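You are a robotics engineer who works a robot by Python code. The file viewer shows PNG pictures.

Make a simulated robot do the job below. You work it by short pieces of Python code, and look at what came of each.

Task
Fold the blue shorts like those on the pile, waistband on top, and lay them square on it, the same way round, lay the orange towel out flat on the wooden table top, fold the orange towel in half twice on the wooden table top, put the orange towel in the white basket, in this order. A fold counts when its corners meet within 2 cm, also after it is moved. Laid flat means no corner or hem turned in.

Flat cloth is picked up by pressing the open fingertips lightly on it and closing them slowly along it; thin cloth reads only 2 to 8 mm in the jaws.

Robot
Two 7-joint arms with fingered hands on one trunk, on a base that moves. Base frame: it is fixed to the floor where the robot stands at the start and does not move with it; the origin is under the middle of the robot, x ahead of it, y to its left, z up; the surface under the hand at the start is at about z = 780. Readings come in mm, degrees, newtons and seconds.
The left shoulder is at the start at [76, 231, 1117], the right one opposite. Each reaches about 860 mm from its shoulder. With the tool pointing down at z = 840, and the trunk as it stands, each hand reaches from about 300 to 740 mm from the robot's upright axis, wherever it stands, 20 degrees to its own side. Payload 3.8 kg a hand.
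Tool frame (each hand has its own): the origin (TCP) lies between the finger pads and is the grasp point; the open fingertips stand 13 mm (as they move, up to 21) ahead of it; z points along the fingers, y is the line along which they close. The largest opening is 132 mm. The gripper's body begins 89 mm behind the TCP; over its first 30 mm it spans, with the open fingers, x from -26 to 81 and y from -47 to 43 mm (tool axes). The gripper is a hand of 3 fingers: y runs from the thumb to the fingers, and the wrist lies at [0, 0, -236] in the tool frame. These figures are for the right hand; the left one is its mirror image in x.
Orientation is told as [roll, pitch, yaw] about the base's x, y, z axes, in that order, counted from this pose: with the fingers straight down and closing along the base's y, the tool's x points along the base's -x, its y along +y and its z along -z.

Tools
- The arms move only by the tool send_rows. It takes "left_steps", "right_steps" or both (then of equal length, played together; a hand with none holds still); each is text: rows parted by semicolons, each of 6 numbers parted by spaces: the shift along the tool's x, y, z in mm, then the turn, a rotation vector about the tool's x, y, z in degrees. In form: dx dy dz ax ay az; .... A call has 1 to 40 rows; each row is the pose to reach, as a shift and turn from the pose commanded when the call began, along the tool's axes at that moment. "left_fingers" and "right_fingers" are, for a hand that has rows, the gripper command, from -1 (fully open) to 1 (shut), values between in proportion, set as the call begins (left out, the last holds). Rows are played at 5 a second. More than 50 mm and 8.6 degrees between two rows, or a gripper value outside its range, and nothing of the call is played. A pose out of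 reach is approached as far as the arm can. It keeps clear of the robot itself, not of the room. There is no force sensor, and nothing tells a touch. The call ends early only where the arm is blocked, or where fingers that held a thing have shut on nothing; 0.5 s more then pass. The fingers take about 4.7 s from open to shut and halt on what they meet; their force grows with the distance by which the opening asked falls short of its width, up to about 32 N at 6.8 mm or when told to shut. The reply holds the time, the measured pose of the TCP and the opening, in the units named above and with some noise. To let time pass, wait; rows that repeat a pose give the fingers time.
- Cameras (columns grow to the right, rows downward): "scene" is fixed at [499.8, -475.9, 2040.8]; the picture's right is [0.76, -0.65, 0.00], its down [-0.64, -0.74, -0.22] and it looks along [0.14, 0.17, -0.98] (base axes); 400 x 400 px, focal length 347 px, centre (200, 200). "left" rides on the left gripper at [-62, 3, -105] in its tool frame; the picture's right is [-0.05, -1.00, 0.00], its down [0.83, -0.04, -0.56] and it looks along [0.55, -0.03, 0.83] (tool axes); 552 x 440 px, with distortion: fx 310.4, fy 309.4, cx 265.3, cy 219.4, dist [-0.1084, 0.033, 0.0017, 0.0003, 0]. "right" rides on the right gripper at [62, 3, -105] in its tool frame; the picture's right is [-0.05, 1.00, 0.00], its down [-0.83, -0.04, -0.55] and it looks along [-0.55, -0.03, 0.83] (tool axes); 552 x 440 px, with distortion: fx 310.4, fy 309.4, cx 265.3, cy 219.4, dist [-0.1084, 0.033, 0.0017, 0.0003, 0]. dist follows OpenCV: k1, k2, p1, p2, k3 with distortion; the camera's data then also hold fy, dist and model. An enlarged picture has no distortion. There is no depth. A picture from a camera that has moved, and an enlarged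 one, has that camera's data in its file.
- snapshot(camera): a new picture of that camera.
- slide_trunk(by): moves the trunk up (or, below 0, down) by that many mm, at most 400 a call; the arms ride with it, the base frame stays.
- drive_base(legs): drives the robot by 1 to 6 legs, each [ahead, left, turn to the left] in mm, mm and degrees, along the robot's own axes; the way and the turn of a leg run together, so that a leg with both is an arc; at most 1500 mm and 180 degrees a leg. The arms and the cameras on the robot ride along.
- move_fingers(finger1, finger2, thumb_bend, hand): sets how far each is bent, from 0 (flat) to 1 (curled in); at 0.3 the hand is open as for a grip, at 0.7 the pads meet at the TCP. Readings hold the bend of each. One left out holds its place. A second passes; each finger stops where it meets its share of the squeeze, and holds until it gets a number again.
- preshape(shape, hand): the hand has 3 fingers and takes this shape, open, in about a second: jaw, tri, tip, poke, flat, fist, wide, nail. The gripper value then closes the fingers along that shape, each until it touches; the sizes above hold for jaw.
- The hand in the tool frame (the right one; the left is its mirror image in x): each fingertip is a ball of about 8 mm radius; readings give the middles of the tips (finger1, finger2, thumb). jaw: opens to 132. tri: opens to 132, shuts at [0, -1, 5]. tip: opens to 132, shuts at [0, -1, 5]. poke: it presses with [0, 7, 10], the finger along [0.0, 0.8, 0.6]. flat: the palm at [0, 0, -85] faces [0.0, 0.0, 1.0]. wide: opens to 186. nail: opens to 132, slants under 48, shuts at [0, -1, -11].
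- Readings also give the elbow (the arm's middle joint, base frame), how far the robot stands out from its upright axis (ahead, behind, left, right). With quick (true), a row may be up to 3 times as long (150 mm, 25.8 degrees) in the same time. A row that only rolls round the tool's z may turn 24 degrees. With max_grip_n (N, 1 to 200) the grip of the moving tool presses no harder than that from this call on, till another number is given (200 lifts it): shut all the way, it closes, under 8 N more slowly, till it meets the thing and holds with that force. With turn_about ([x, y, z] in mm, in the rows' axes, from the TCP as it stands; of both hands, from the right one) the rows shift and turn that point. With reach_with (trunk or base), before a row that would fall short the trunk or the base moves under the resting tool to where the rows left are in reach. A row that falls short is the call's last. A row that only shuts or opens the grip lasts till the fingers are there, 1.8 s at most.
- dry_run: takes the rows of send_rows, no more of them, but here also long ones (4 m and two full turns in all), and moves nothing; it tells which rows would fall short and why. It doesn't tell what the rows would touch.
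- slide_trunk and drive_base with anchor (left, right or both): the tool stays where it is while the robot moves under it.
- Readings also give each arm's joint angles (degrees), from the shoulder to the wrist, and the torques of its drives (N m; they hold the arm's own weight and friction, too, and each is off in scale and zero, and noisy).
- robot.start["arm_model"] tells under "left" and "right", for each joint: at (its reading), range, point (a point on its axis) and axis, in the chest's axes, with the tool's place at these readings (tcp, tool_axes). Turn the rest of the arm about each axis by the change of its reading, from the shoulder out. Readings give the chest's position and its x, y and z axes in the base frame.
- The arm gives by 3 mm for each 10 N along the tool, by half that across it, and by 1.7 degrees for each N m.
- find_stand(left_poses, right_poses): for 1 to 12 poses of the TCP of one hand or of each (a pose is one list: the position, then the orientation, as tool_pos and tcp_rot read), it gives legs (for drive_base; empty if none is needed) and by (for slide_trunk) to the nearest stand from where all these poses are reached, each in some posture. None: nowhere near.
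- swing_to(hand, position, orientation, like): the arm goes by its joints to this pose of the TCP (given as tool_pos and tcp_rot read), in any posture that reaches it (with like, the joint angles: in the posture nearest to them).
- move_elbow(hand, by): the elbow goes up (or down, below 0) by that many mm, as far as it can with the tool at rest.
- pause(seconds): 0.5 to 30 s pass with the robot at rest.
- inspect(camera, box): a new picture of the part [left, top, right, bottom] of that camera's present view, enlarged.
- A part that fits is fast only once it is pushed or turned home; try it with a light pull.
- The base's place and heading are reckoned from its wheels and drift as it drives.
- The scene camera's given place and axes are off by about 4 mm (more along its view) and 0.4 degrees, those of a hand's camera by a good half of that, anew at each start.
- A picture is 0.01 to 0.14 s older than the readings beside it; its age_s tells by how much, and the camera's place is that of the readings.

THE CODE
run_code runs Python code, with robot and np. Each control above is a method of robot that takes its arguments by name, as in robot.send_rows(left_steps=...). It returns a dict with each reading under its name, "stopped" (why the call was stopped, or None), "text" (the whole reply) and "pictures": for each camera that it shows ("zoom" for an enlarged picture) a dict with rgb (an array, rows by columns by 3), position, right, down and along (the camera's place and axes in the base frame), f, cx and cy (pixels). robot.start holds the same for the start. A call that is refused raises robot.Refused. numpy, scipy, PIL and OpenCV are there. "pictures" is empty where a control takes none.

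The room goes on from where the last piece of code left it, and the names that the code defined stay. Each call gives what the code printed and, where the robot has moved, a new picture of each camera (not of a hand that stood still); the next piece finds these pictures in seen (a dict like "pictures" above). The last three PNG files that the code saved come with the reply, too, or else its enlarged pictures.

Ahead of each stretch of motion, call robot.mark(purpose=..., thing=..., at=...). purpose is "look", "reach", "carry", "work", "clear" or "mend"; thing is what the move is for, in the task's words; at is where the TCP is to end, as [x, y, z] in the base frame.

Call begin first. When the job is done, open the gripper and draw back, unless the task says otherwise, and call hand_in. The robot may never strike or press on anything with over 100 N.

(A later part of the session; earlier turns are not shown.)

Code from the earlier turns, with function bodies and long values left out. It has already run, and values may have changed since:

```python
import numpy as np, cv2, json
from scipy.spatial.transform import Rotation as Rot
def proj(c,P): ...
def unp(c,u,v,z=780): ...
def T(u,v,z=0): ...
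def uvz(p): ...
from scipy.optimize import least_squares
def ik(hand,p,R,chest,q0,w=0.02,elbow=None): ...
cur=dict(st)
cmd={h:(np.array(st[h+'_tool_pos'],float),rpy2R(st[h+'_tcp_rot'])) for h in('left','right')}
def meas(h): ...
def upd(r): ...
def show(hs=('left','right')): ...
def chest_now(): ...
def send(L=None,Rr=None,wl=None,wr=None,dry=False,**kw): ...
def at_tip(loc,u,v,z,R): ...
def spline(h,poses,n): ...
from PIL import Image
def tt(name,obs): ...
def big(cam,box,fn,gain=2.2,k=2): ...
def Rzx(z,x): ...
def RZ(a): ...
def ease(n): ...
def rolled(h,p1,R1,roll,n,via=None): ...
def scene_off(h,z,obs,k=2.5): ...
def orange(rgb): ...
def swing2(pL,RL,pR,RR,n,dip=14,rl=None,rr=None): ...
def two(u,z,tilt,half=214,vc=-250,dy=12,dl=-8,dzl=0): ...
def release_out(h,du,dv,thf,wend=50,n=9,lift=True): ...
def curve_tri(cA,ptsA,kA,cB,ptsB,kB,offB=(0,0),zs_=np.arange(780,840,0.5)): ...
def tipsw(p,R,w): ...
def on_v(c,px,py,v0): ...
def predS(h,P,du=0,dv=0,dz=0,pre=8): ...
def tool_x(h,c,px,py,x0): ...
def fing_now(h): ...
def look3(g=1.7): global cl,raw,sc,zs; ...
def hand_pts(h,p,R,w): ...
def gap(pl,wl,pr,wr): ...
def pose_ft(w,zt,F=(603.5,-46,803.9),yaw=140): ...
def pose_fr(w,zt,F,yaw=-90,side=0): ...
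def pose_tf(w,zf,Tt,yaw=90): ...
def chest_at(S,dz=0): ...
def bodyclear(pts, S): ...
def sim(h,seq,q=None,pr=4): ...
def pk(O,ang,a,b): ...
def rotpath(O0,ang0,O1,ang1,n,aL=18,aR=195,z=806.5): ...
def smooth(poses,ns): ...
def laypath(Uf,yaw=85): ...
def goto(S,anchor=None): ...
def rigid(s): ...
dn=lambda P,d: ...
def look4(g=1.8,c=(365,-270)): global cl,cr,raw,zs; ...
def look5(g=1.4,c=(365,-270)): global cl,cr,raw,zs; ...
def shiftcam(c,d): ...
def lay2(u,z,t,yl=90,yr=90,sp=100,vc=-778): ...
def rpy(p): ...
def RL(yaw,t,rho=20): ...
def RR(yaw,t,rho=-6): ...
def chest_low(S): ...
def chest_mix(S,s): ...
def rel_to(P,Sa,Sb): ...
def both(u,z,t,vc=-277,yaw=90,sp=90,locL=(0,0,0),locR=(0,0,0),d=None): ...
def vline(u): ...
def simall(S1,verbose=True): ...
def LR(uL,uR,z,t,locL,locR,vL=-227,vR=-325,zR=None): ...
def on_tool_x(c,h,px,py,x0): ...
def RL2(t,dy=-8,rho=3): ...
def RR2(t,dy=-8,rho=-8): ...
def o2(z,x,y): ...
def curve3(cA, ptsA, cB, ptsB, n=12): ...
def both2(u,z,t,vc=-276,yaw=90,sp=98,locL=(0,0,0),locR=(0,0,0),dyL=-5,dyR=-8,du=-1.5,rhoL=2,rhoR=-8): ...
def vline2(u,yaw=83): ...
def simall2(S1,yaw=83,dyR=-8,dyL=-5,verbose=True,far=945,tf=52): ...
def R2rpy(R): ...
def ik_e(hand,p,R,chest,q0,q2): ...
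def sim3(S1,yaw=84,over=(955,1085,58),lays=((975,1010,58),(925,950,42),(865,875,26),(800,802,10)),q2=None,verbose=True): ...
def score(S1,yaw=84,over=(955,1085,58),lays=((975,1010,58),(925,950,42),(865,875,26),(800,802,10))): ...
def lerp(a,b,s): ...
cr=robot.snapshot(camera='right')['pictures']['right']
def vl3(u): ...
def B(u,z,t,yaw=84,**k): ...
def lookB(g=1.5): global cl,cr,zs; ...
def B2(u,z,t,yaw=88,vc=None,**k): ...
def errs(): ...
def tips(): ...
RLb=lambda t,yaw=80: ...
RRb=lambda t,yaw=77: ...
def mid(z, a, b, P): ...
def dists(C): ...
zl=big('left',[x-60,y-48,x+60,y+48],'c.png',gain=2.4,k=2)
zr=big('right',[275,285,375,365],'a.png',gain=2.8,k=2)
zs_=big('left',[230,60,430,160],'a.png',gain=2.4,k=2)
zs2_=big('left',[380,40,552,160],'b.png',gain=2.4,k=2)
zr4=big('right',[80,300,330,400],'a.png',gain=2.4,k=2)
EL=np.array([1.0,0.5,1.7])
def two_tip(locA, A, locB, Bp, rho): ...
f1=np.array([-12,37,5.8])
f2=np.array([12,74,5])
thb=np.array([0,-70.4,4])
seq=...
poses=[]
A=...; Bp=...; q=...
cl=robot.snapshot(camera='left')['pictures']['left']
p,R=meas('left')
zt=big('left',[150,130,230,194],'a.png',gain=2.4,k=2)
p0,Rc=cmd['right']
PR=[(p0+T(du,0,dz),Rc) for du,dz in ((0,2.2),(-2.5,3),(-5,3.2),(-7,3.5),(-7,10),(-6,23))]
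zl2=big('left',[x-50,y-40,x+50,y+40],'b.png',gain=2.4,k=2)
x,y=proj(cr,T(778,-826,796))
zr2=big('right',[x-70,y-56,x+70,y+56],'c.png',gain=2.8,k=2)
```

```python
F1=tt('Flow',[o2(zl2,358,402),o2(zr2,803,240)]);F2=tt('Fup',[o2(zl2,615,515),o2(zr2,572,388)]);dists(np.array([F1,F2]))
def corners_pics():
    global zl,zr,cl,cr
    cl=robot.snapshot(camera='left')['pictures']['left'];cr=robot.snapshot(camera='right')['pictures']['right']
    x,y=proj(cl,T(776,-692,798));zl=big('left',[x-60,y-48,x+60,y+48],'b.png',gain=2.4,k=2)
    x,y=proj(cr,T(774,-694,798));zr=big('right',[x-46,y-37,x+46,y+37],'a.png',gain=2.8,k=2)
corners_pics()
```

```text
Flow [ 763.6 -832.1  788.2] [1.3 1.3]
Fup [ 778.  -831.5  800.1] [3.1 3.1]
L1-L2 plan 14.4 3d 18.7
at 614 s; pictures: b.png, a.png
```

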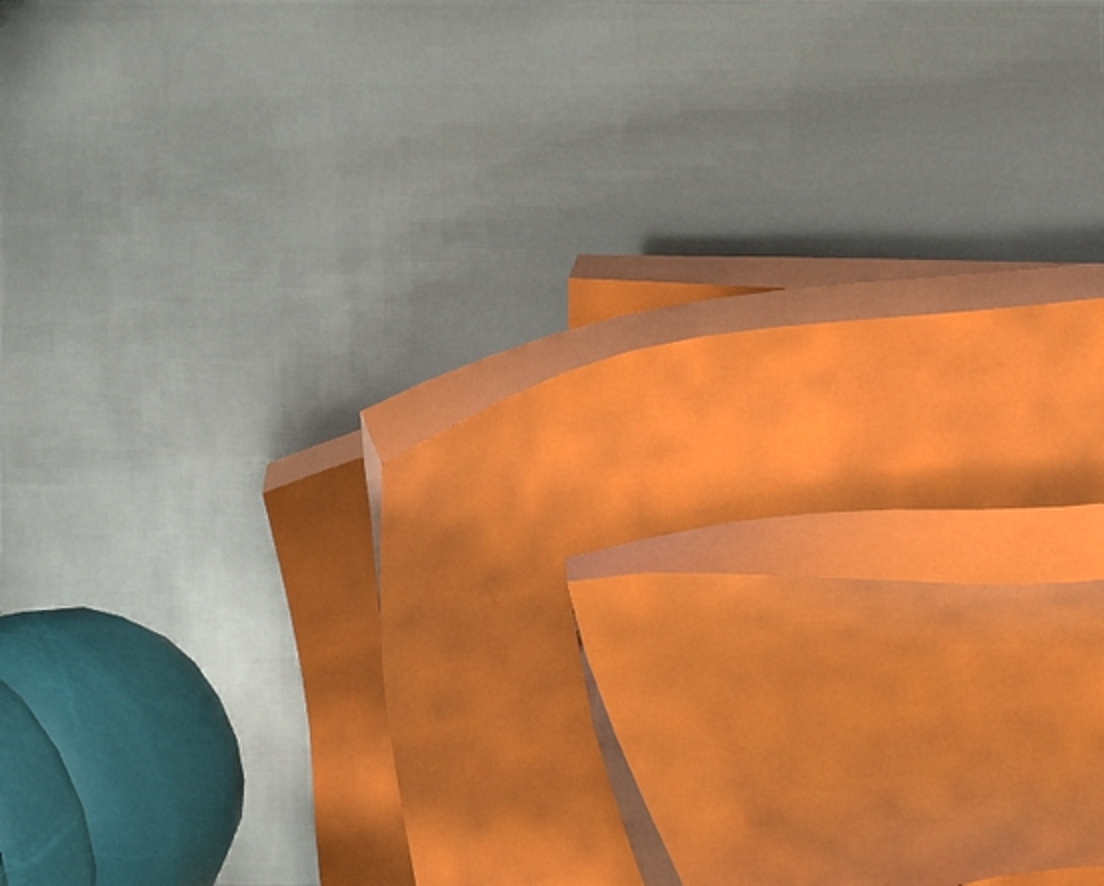

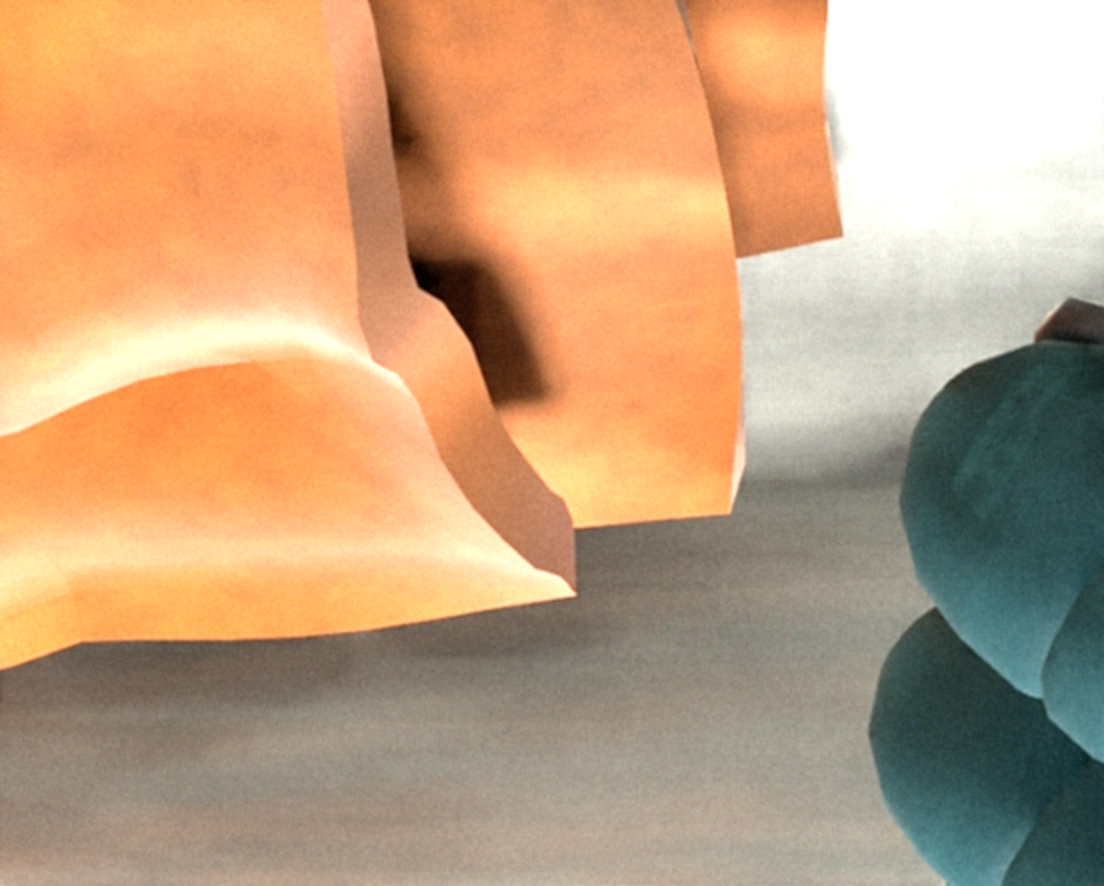

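```python
T1=tt('L1 top',[o2(zl,262,493),o2(zr,843,237)])
T3=tt('L3 top',[o2(zl,383,465),o2(zr,731,514)])
T4=tt('L4 top',[o2(zl,567,582),o2(zr,576,596)])
L1=mid(zl,(262,493),(267,465),T1);L3=mid(zl,(383,465),(360,413),T3);L4=mid(zl,(567,582),(566,559),T4)
L2=uvz(unp(zl,572/2,266/2,790.5))
C=np.array([L1,L2,L3,L4]);print(C.round(1));dists(C)
zs_=big('left',[230,60,430,160],'a.png',gain=2.4,k=2)
zs2_=big('left',[380,40,552,160],'b.png',gain=2.4,k=2)
zt=big('left',[310,170,390,234],'c.png',gain=2.4,k=2);p,R=meas('left')
print(proj(zt,p+R@np.array(cur['left_fingertips'][2]))*2,zt['f']*2*8/np.linalg.norm(p+R@np.array(cur['left_fingertips'][2])-zt['position']))
```

```text
L1 top [ 757.6 -695.7  786.2] [1.8 1.8]
L3 top [ 765.9 -689.7  801.1] [1.6 1.6]
L4 top [ 774.2 -693.9  808.6] [1.3 1.3]
[[ 759.4 -695.9  784.1]
 [ 777.9 -685.3  790.5]
 [ 767.  -689.3  799. ]
 [ 775.4 -694.4  806.5]]
L1-L2 plan 21.3 3d 22.3
L1-L3 plan 10.0 3d 18.0
L1-L4 plan 16.1 3d 27.6
L2-L3 plan 11.6 3d 14.4
L2-L4 plan 9.5 3d 18.6
L3-L4 plan 9.8 3d 12.4
[591.36575992 450.06229229] 255.3283329327532
at 614 s; pictures: a.png, b.png, c.png
```

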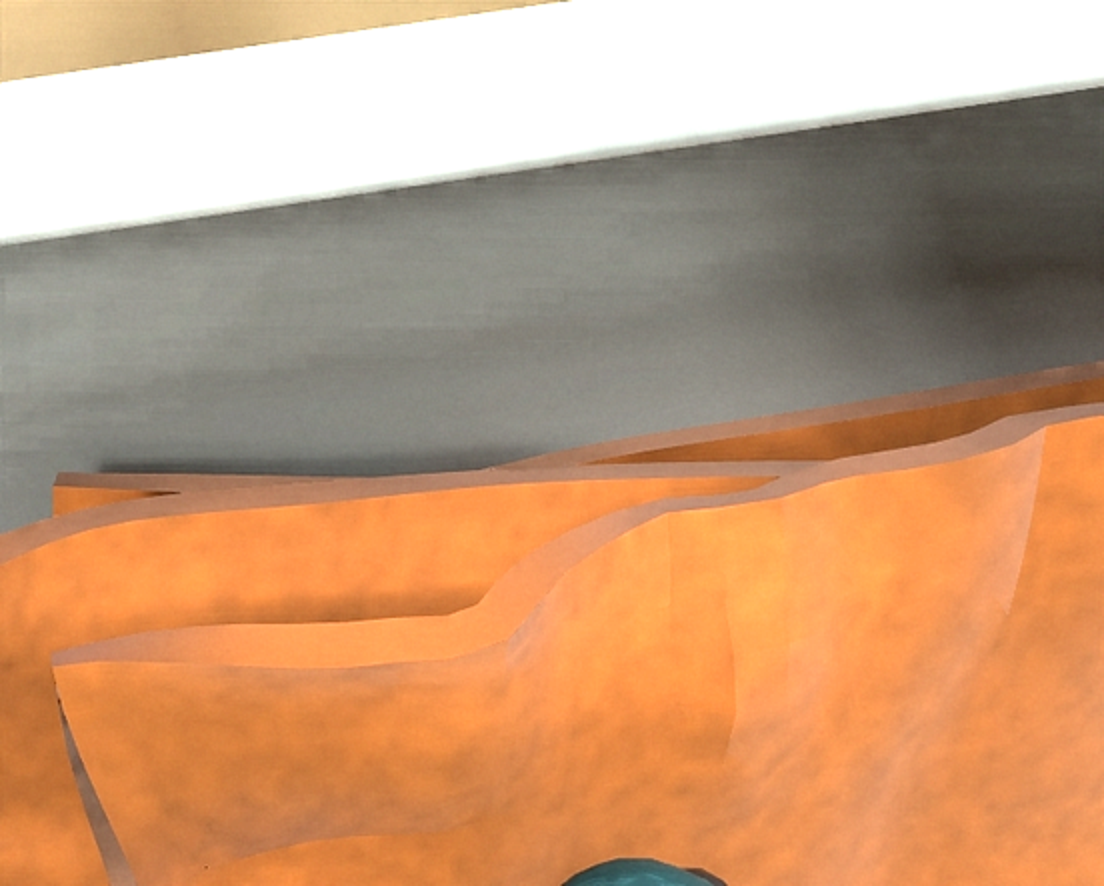

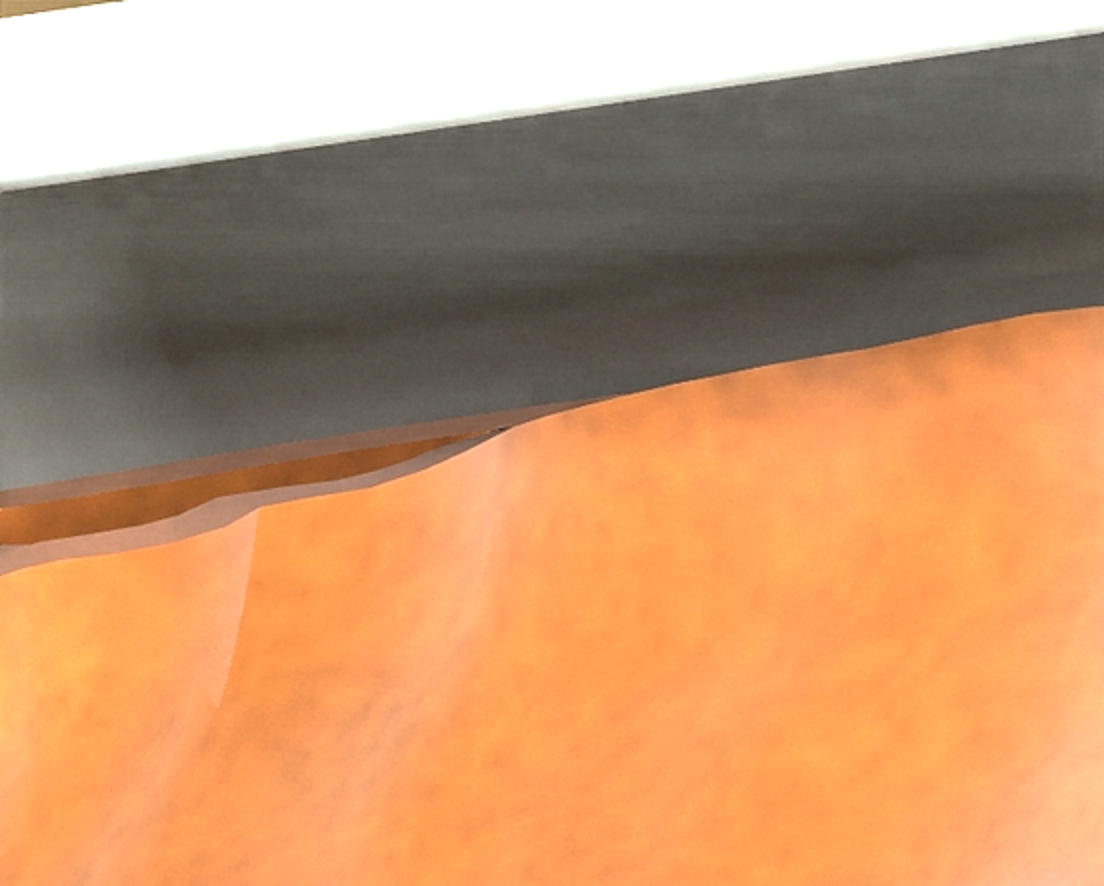

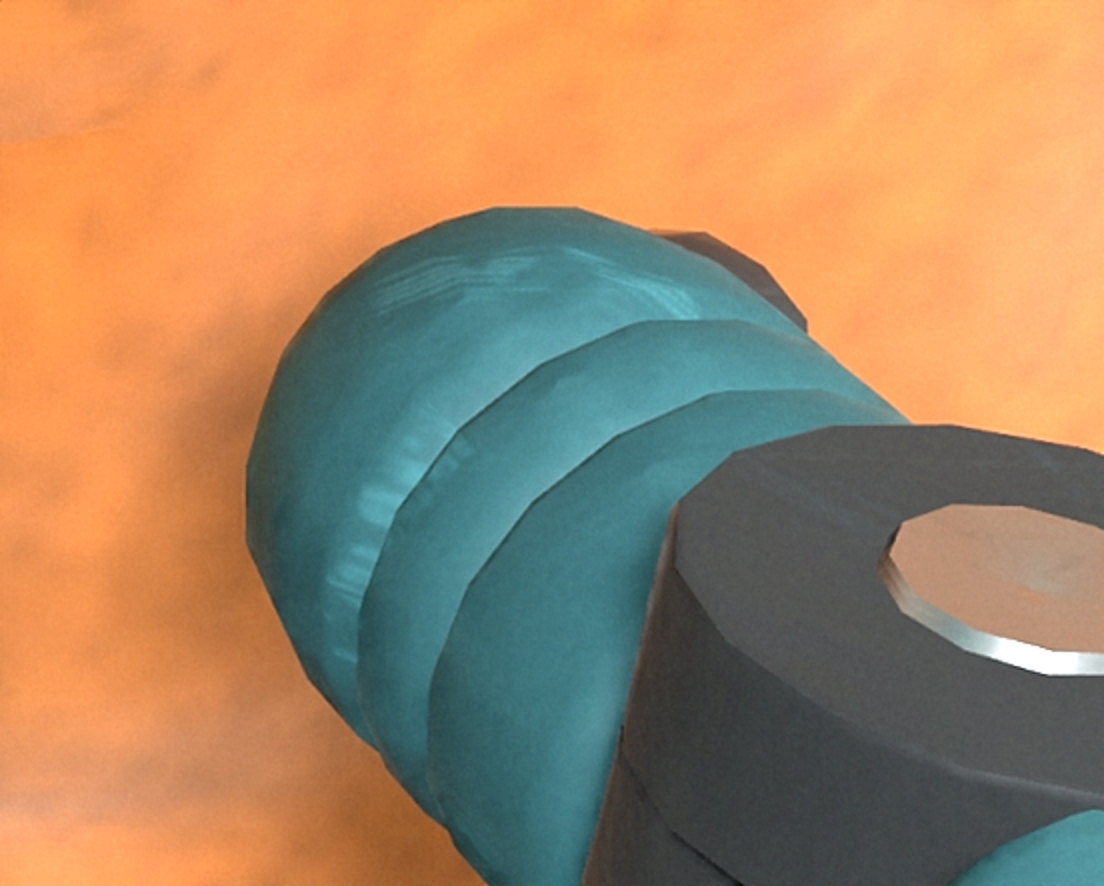

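```python
def chest_dn(d):
    c0,A=chest_now();hd=np.radians(cur['robot x, y, heading'][2]);f=np.array([np.cos(hd),np.sin(hd),0]);l=np.array([-np.sin(hd),np.cos(hd),0])
    return (c0+f*0.37*d-np.array([0,0,d]),Rot.from_rotvec(l*np.radians(0.1*d)).as_matrix()@A)
f1=np.array([-12,34,5.8]);f2=np.array([12,74,5]);thb=np.array([0,-71,4])
seq=[((782,-675,826),(887,-687,840),-3),((782,-674,802),(887,-687,815),-3),((782,-680.5,801),(887,-687,811),-2),((782,-682.5,795.5),(887,-687,798),0)]
for d in (0,40,60):
    q=np.array(cur['left_joint angles'],float);poses=[]
    for A,Bp,rho in seq:
        P,x,e=two_tip(f1,A,thb,Bp,rho);poses.append(P)
        q,err,pts=ik('left',*P,chest_dn(d),q,w=0.03)
        print(d,uvz(P[0]).round(),x.round(1),e.round(1),q.round(),round(err,1),'inner',uvz(P[0]+P[1]@f2).round(),'cam',uvz(P[0]+P[1]@np.array([-62,3,-105])).round(),'elb',uvz(pts[3]).round())
    q,err,pts=ik('right',*cmd['right'],chest_dn(d),np.array(cur['right_joint angles'],float),w=0.03);print('   right',q.round(),uvz(pts[3]).round())
r=send(L=poses,dry=True)
```

```text
0 [ 814. -688.  834.] [90.1  7. ] [-0.9  0.1 -0.1] [ 103.    9.  -28.   37.   33. -102. -120.] 0.0 inner [ 741. -700.  819.] cam [ 798. -631.  940.] elb [ 626. -451. 1022.]
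0 [ 814. -687.  809.] [89.6  6.4] [-0.9  0.1 -0.1] [ 102.    8.  -28.   36.   33. -100. -121.] 0.0 inner [ 741. -698.  795.] cam [ 799. -631.  916.] elb [ 623. -451. 1013.]
0 [ 815. -691.  807.] [93.   4.7] [ 0. -0.  0.] [ 104.    7.  -27.   29.   34.  -97. -120.] 0.0 inner [ 742. -707.  796.] cam [ 800. -634.  914.] elb [ 619. -460. 1026.]
0 [ 816. -693.  800.] [94.1  0.4] [ 0.6 -0.   0. ] [ 108.    6.  -24.   18.   37.  -92. -124.] 0.1 inner [ 743. -710.  794.] cam [ 808. -631.  905.] elb [ 615. -470. 1047.]
   right [  94.   31.  -36.   54.   61.  -96. -160.] [ 450. -845. 1003.]
40 [ 814. -688.  834.] [90.1  7. ] [-0.9  0.1 -0.1] [ 107.   12.  -26.   47.   34. -111. -118.] 0.0 inner [ 741. -700.  819.] cam [ 798. -631.  940.] elb [ 647. -450.  982.]
40 [ 814. -687.  809.] [89.6  6.4] [-0.9  0.1 -0.1] [ 105.   12.  -27.   47.   33. -109. -118.] 0.0 inner [ 741. -698.  795.] cam [ 799. -631.  916.] elb [ 645. -447.  969.]
40 [ 815. -691.  807.] [93.   4.7] [ 0. -0.  0.] [ 106.   11.  -25.   42.   34. -107. -116.] 0.0 inner [ 742. -707.  796.] cam [ 800. -634.  914.] elb [ 643. -452.  976.]
40 [ 816. -693.  800.] [94.1  0.4] [ 0.6 -0.   0. ] [ 107.   11.  -23.   38.   36. -105. -118.] 0.0 inner [ 743. -710.  794.] cam [ 808. -631.  905.] elb [ 644. -453.  981.]
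   right [  99.   35.  -33.   61.   62. -102. -155.] [ 459. -862.  970.]
60 [ 814. -688.  834.] [90.1  7. ] [-0.9  0.1 -0.1] [ 111.   16.  -33.   50.   43. -112. -113.] 0.0 inner [ 741. -700.  819.] cam [ 798. -631.  940.] elb [ 664. -443.  975.]
60 [ 814. -687.  809.] [89.6  6.4] [-0.9  0.1 -0.1] [ 108.   16.  -33.   50.   42. -110. -114.] 0.0 inner [ 741. -698.  795.] cam [ 799. -631.  916.] elb [ 663. -440.  961.]
60 [ 815. -691.  807.] [93.   4.7] [ 0. -0.  0.] [ 109.   15.  -32.   47.   43. -109. -112.] 0.0 inner [ 742. -707.  796.] cam [ 800. -634.  914.] elb [ 661. -445.  966.]
60 [ 816. -693.  800.] [94.1  0.4] [ 0.6 -0.   0. ] [ 109.   15.  -30.   43.   45. -107. -114.] 0.0 inner [ 743. -710.  794.] cam [ 808. -631.  905.] elb [ 661. -445.  967.]
   right [ 101.   36.  -32.   64.   63. -105. -154.] [ 465. -869.  955.]
every row is in reach
left fingertips at the last pose, as now bent (base frame): [[700.0, -767.0, 795.0], [699.0, -791.0, 795.0], [768.0, -782.0, 797.0]]
at 614 s; pictures: scene
```

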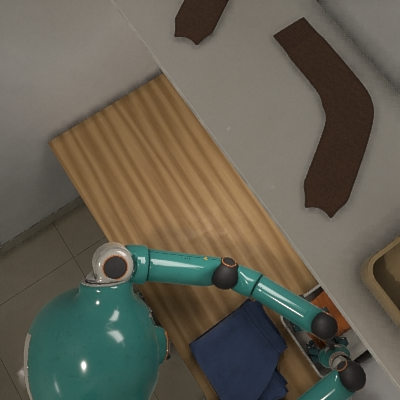

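```python
robot.mark(purpose='mend',thing='orange towel',at=poses[0][0].tolist())
r=upd(robot.slide_trunk(by=-25,anchor='both'));show()
poses=[two_tip(f1,A,thb,Bp,rho)[0] for A,Bp,rho in seq]
PL=spline('left',[poses[0]],[4])
r=send(L=PL)
r=upd(robot.move_fingers(finger1=0.542,finger2=0.30,thumb_bend=0.324,hand='left'))
show(('left',));tips();print(cur['left_bend'])
lookB(1.8)
```

```text
t 614.8 stopped None base [161.4, -447.2, -31.2] chest [197.0, -469.2, 1056.7]
left uvz [ 782.8 -710.1  830.7] err [0.8 0.5 2.9] 0.4 w 50.9 q [101.0, 11.0, -26.0, 53.0, 36.0, -107.0, -124.0] elb [ 635. -442.  972.]
   tips [[-11.9, 34.2, 6.3], [12.8, 33.4, 5.8], [-0.4, -35.3, 3.8]] tq [17.77, 1.43, 2.86, 4.84, -0.13, 0.17, 0.05]
right uvz [ 774.1 -806.5  830.2] err [-0.2  1.2  3.5] 0.4 w 52.6 q [98.0, 33.0, -34.0, 58.0, 62.0, -100.0, -157.0] elb [ 454. -853.  984.]
   tips [[12.7, 33.8, 4.0], [-12.3, 34.3, 5.1], [0.0, -35.2, 4.2]] tq [20.64, 3.71, 3.64, 2.43, 0.05, 0.27, -0.08]
t 617.3 stopped None base [161.4, -447.2, -31.2] chest [197.1, -469.3, 1056.7]
left uvz [ 815.6 -687.1  834.8] err [1.5 0.6 1.3] 0.4 w 71.4 q [106.0, 11.0, -26.0, 42.0, 33.0, -107.0, -120.0] elb [ 636. -451. 1000.]
   tips [[-11.9, 34.2, 6.3], [11.6, 53.5, 5.5], [-0.2, -51.5, 5.1]] tq [18.77, 2.79, 2.87, 4.82, -0.18, 0.0, 0.07]
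left [[782.4, -674.7, 825.0], [763.2, -698.1, 822.2], [867.4, -686.9, 836.0]]
right [[739.3, -810.6, 819.4], [744.3, -786.2, 821.7], [808.8, -814.0, 828.3]]
[0.54, 0.43, 0.47]
at 617 s; pictures: scene, left, a.png, b.png, c.png
```

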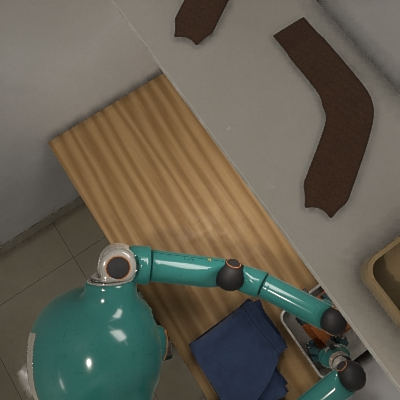

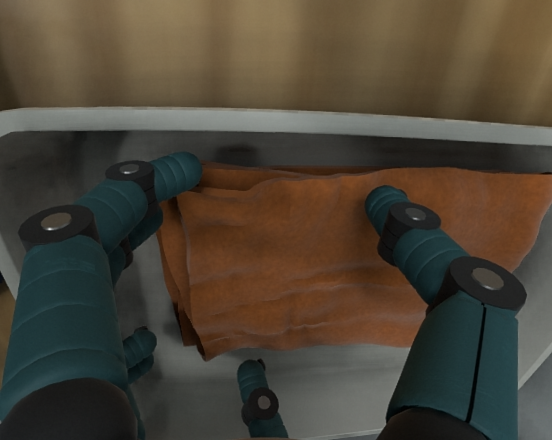

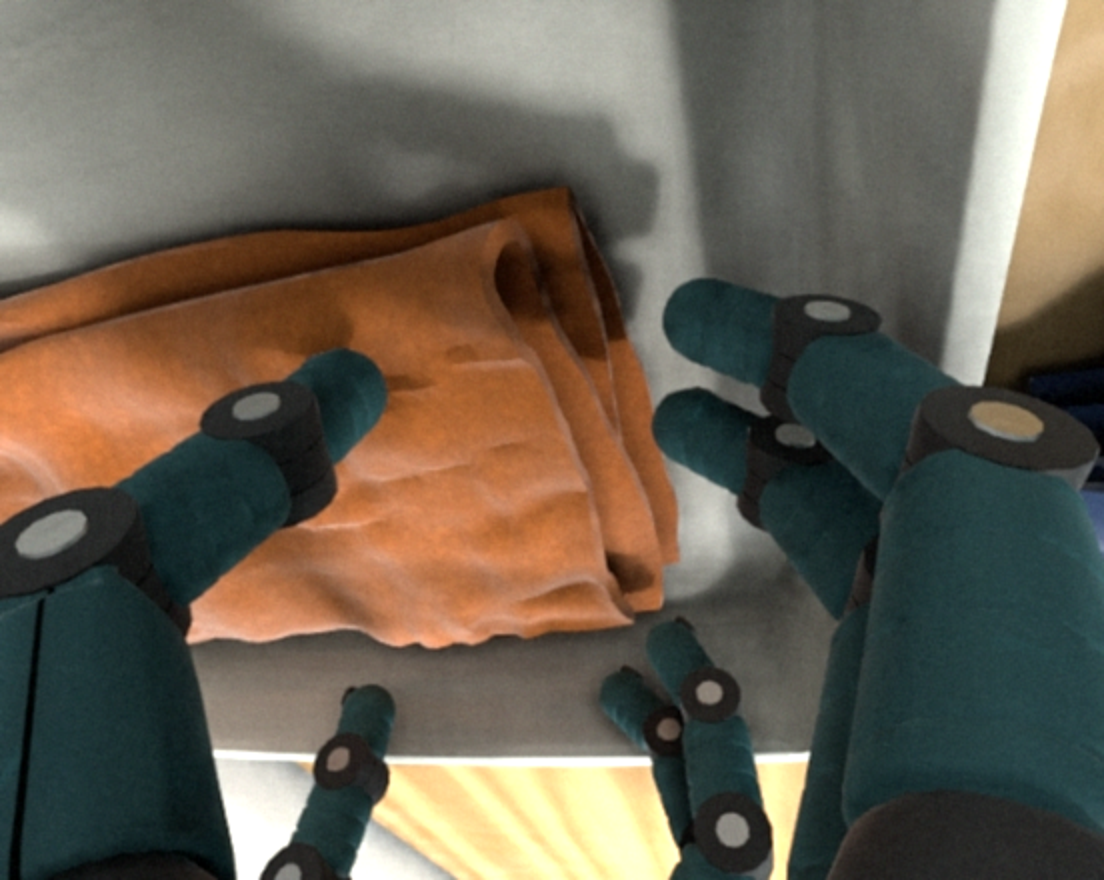

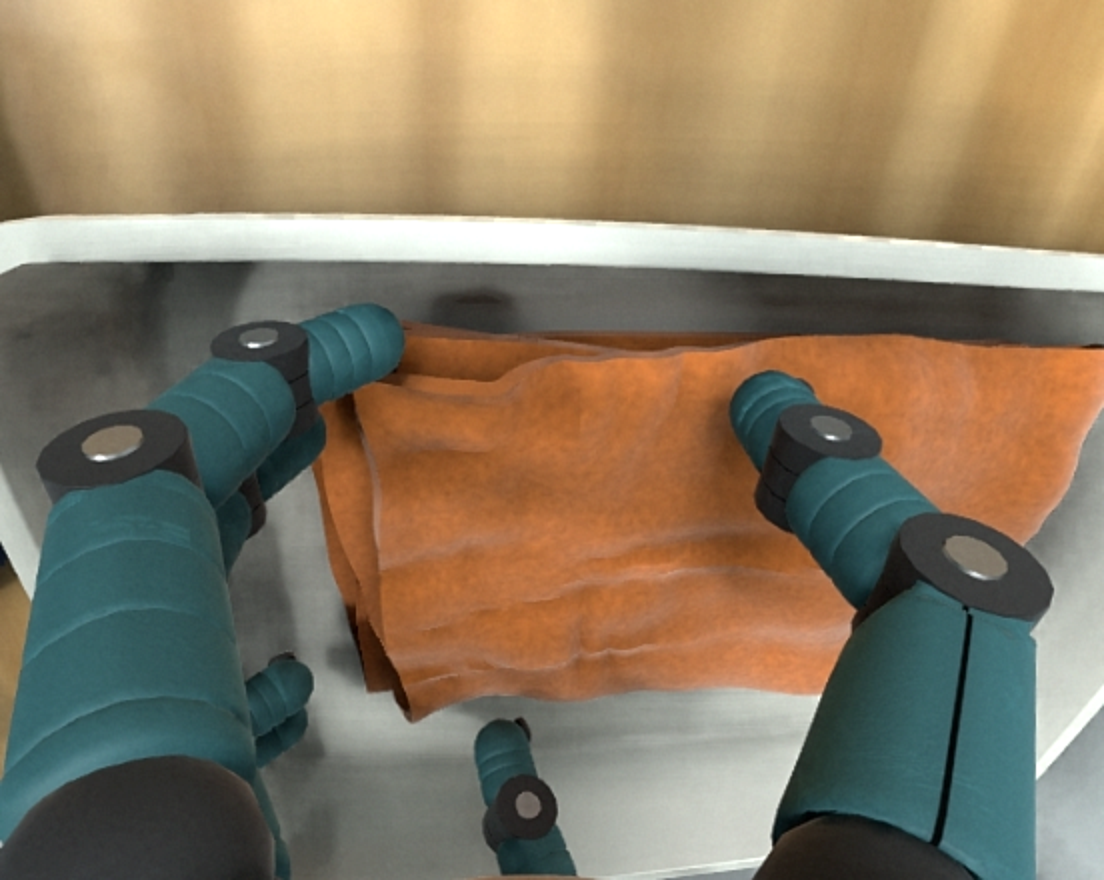

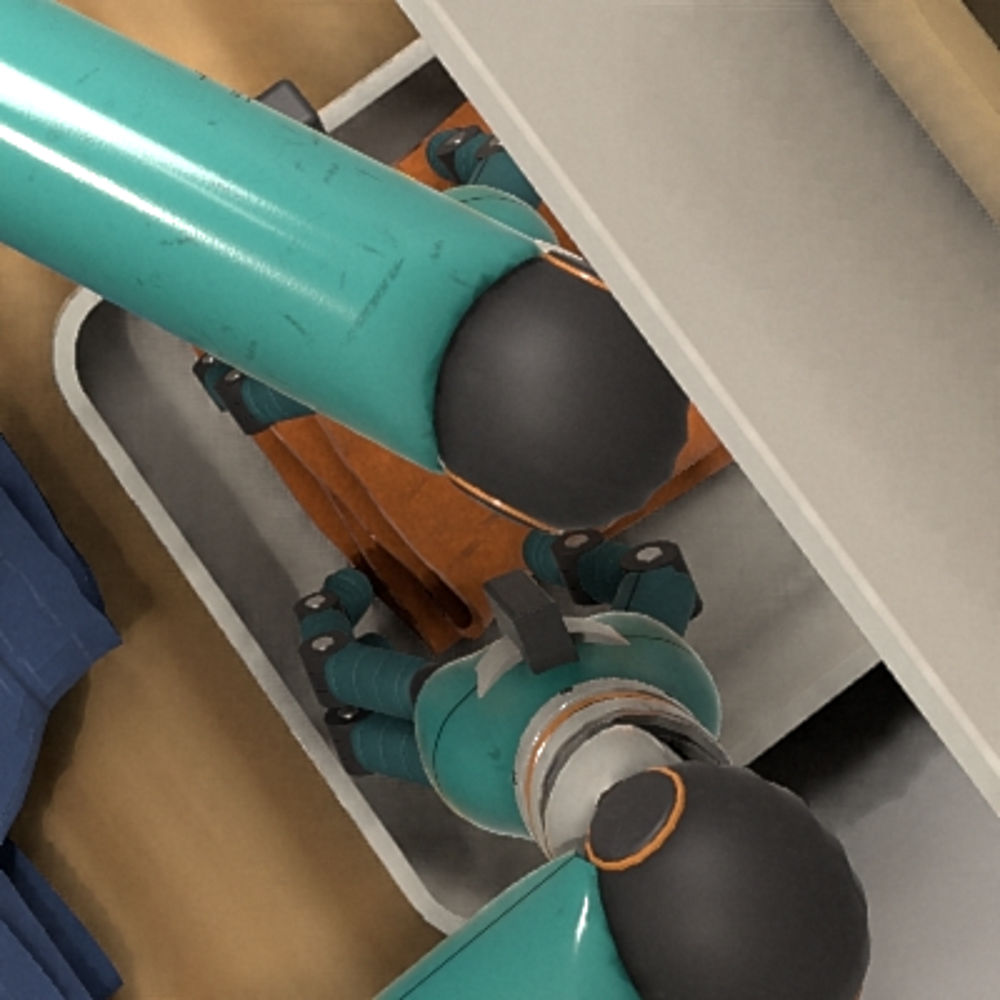

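```python
r=robot.snapshot(camera='left');print([k for k in r.keys()]);upd(r)
print(cur['time'],cur['left_bend'],cur['left_fingertips'])
zs2n=big('scene',[270,270,380,390],'c.png',gain=1.5,k=2.5)
cl=r['pictures']['left'];Image.fromarray(np.clip(cl['rgb']*1.8,0,255).astype(np.uint8)).resize((1104,880),Image.BICUBIC).save('b.png')
print('left rim outer',[uvz(unp(cl,x/2,y/2,839)).round(1).tolist()[:2] for x,y in ((100,213),(400,214),(800,232),(1090,251))])
print('left rim inner',[uvz(unp(cl,x/2,y/2,839)).round(1).tolist()[:2] for x,y in ((100,262),(400,263),(800,277),(1090,290))])
print('near rim inner',[uvz(unp(cl,x/2,y/2,839)).round(1).tolist()[:2] for x,y in ((2,460),(38,560))])
```

```text
['stopped', 'text', 'taken', 'pictures']
617.3 [0.54, 0.43, 0.47] [[-11.9, 34.2, 6.3], [11.6, 53.5, 5.5], [-0.2, -51.5, 5.1]]
left rim outer [[745.9, -649.7], [791.8, -650.1], [860.0, -650.9], [924.4, -651.0]]
left rim inner [[743.9, -657.3], [791.5, -658.0], [862.1, -658.9], [929.0, -658.9]]
near rim inner [[715.2, -693.9], [713.2, -718.4]]
at 617 s; pictures: c.png, b.png
```

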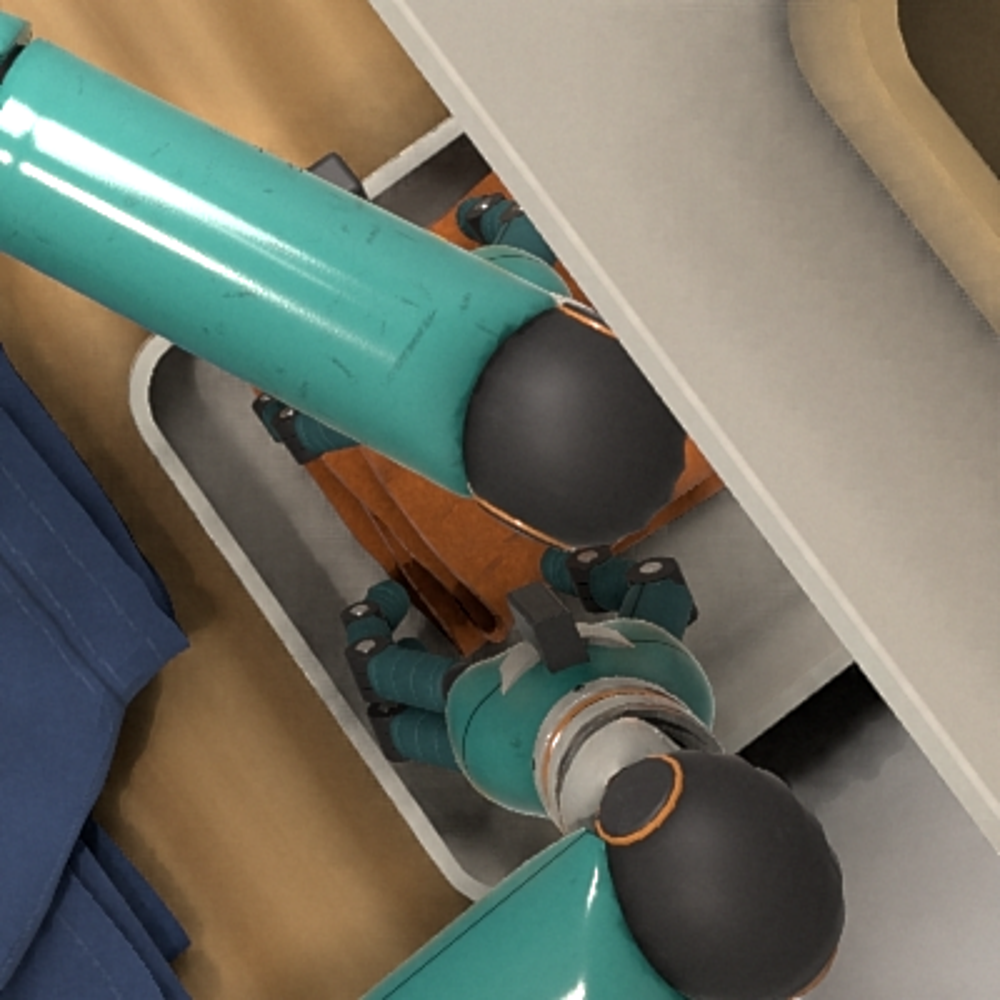

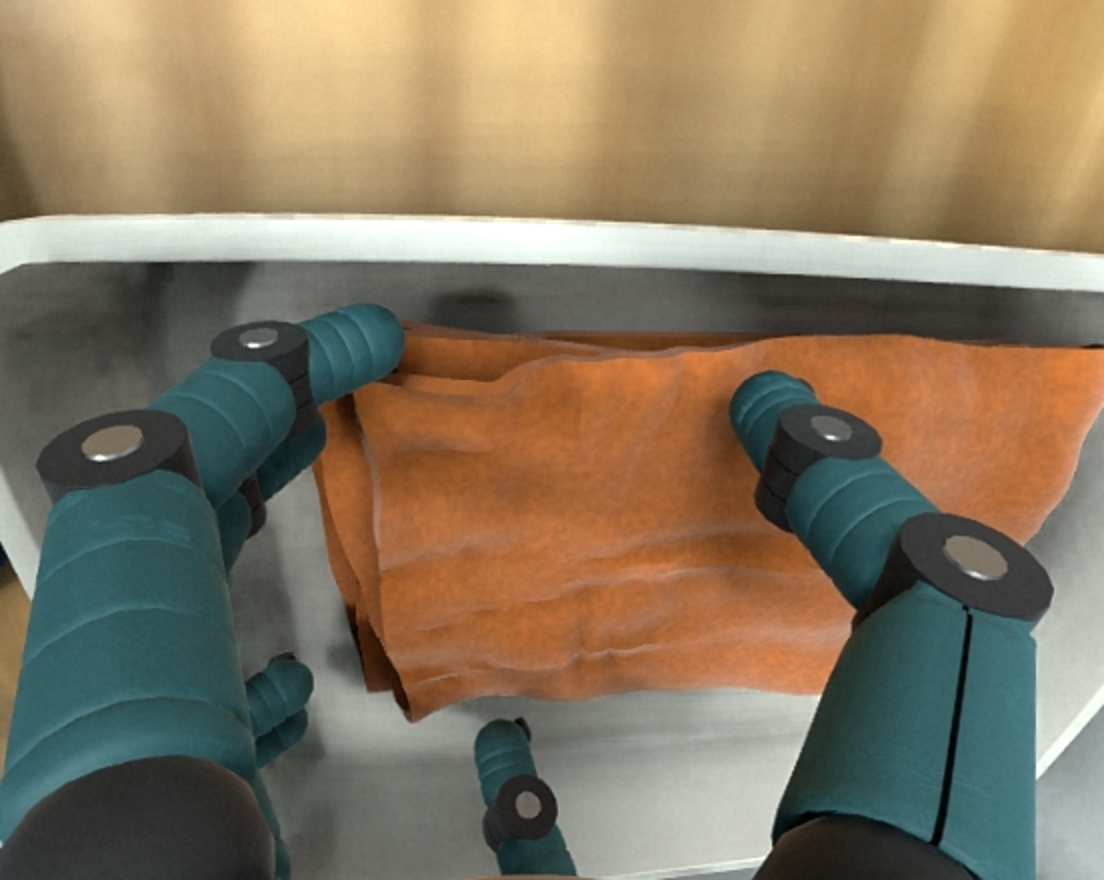

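```python
za=big('left',[170,130,310,210],'a.png',gain=2.6,k=2)
zb=big('left',[300,130,470,210],'b.png',gain=2.6,k=2)
cr=robot.snapshot(camera='right')['pictures']['right']
x,y=proj(cr,T(772,-690,808));zr=big('right',[x-60,y-48,x+60,y+48],'c.png',gain=2.8,k=2)
```

```text
at 617 s; pictures: a.png, b.png, c.png
```

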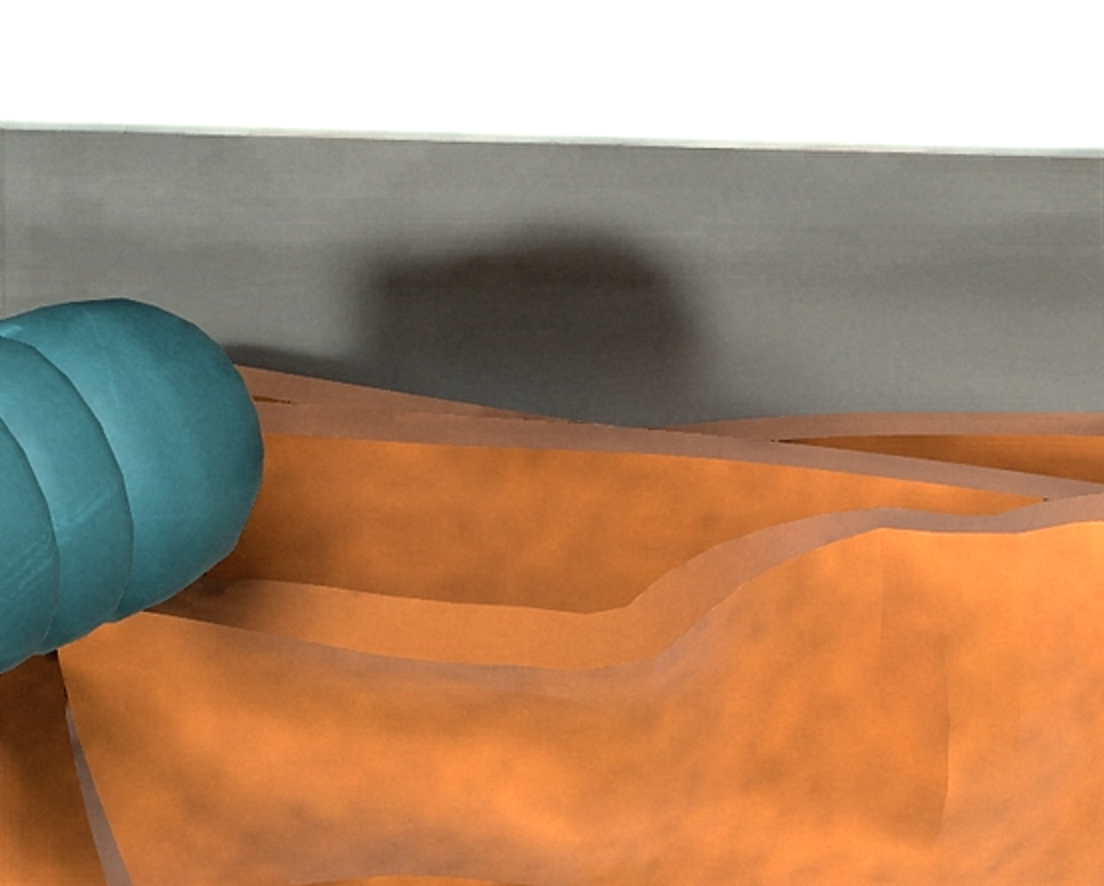

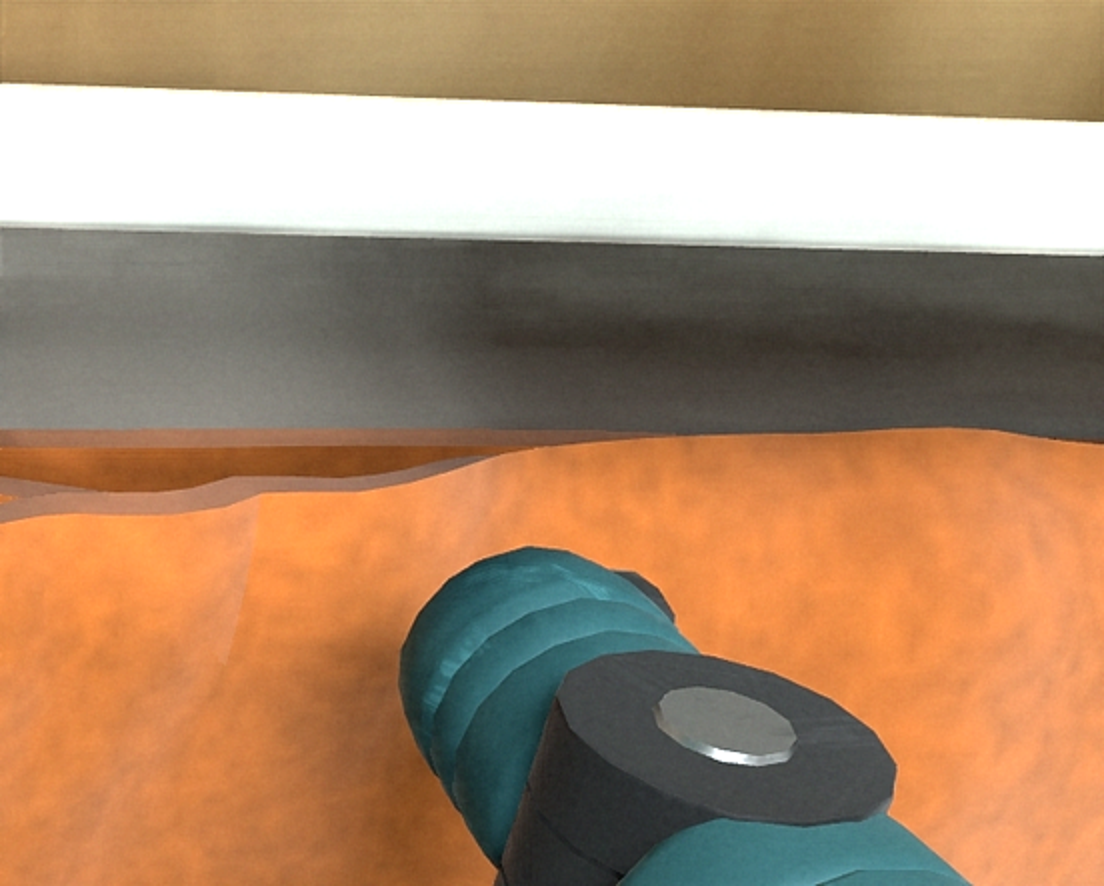

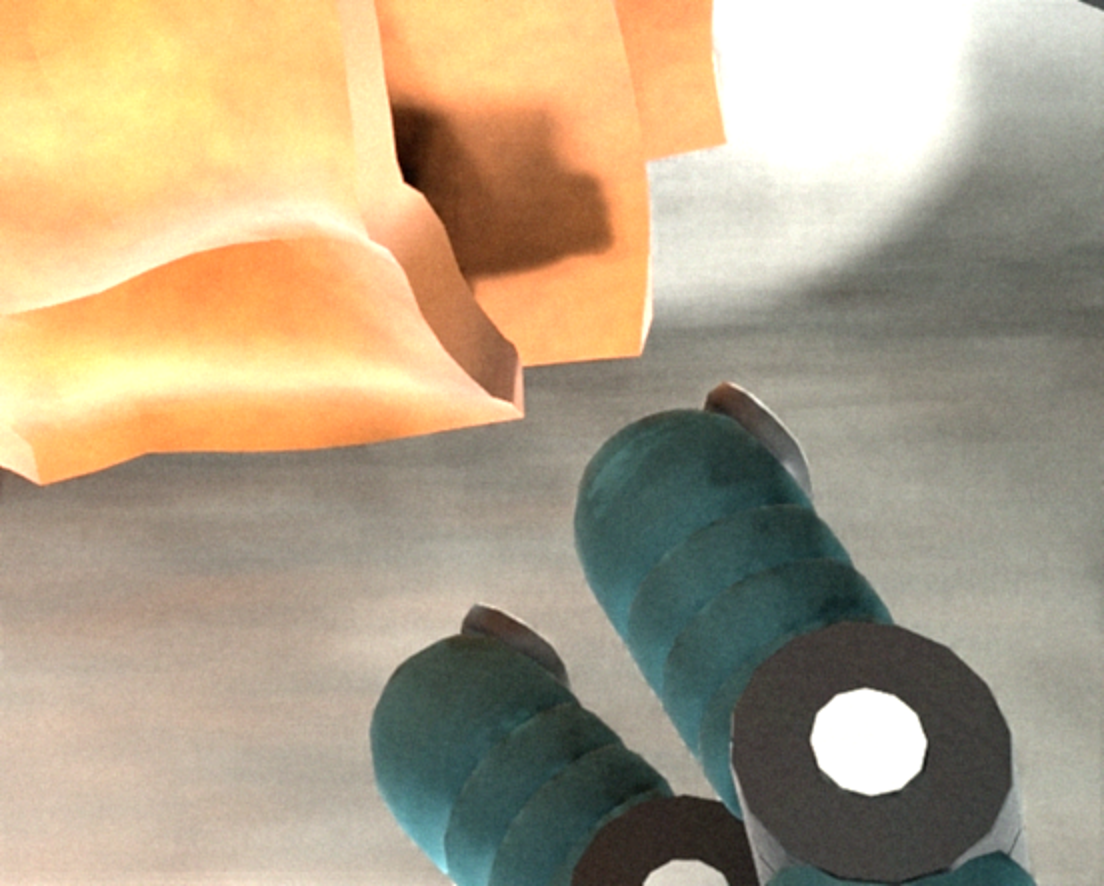

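```python
tt('L4 kink',[o2(za,655,660),o2(zr,42,484)])
tt('finger1 ball',[o2(za,112,452),o2(zr,472,737)]);print('told',uvz(meas('left')[0]+meas('left')[1]@np.array(cur['left_fingertips'][0])).round(1))
print('L2 edge mid',[uvz(unp(za,x/2,y/2,790)).round(1).tolist()[:2] for x,y in ((255,382),(330,394),(430,407))])
print('L3 edge mid',[uvz(unp(za,x/2,y/2,798.5)).round(1).tolist()[:2] for x,y in ((270,420),(450,428),(650,443),(850,463),(1040,487))])
print('L1 edge mid',[uvz(unp(za,x/2,y/2,784.3)).round(1).tolist()[:2] for x,y in ((800,428),(1090,423))],[uvz(unp(zb,x/2,y/2,784.3)).round(1).tolist()[:2] for x,y in ((100,438),(300,438),(540,438),(670,440))])
for z in (800,805): print('L4 edge top',[uvz(unp(zb,x/2,y/2,z)).round(1).tolist()[:2] for x,y in ((400,485),(500,455),(680,435),(850,431),(960,429),(1090,442))])
print(uvz(za['position']))
```

```text
L4 kink [ 811.3 -695.3  812.6] [0.8 0.8]
finger1 ball [ 781.8 -677.1  824.9] [1.5 1.5]
told [ 782.4 -674.7  825. ]
L2 edge mid [[787.9, -686.5], [792.7, -687.3], [799.1, -688.2]]
L3 edge mid [[789.3, -685.8], [800.3, -686.3], [812.8, -687.3], [825.7, -688.7], [838.4, -690.4]]
L1 edge mid [[824.7, -691.9], [845.4, -691.5]] [[849.8, -691.5], [868.6, -691.5], [892.1, -691.5], [905.1, -691.7]]
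L4 edge top [[871.3, -689.6], [879.5, -686.9], [895.3, -685.2], [910.8, -684.8], [921.1, -684.6], [934.1, -685.8]]
L4 edge top [[868.7, -687.5], [876.7, -685.0], [891.8, -683.2], [906.8, -682.9], [916.7, -682.7], [929.3, -683.8]]
[ 798.84629627 -630.82305359  940.9       ]
at 617 s; pictures: none, as the robot has not moved
```

```python
EL=np.array([1.3,0.5,1.4])
f1=np.array([-11.9,34.2,6.0])
P1,x,e=two_tip(f1,(782,-673.3,802.5),thb,(887,-687,815.5),-3)
PL=lerp(cmd['left'],P1,np.array([0.05,0.15,0.35,0.6,0.85,1.0]))
r=send(L=PL);show(('left',));tips();print(cur['left_bend'])
cl=robot.snapshot(camera='left')['pictures']['left'];cr=robot.snapshot(camera='right')['pictures']['right']
za=big('left',[120,120,300,230],'a.png',gain=2.6,k=2)
zb=big('left',[330,130,490,230],'b.png',gain=2.6,k=2)
x,y=proj(cr,T(772,-690,803));zr=big('right',[x-60,y-48,x+60,y+48],'c.png',gain=2.8,k=2)
```

```text
t 619.0 stopped None base [161.4, -447.2, -31.2] chest [197.0, -469.3, 1056.8]
left uvz [ 815.1 -685.9  810.8] err [1.2 0.6 0.6] 0.2 w 86.2 q [104.0, 11.0, -27.0, 41.0, 33.0, -105.0, -120.0] elb [ 635. -448.  988.]
   tips [[-11.9, 34.2, 6.3], [12.2, 63.5, 7.0], [0.0, -66.7, 4.8]] tq [19.22, 1.97, 2.52, 5.04, -0.15, -0.03, 0.01]
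left [[781.9, -673.3, 801.4], [752.7, -697.0, 796.3], [881.9, -686.5, 813.3]]
right [[739.3, -810.6, 819.4], [744.3, -786.2, 821.7], [808.8, -814.0, 828.3]]
[0.54, 0.36, 0.36]
at 619 s; pictures: scene, left, a.png, b.png, c.png
```

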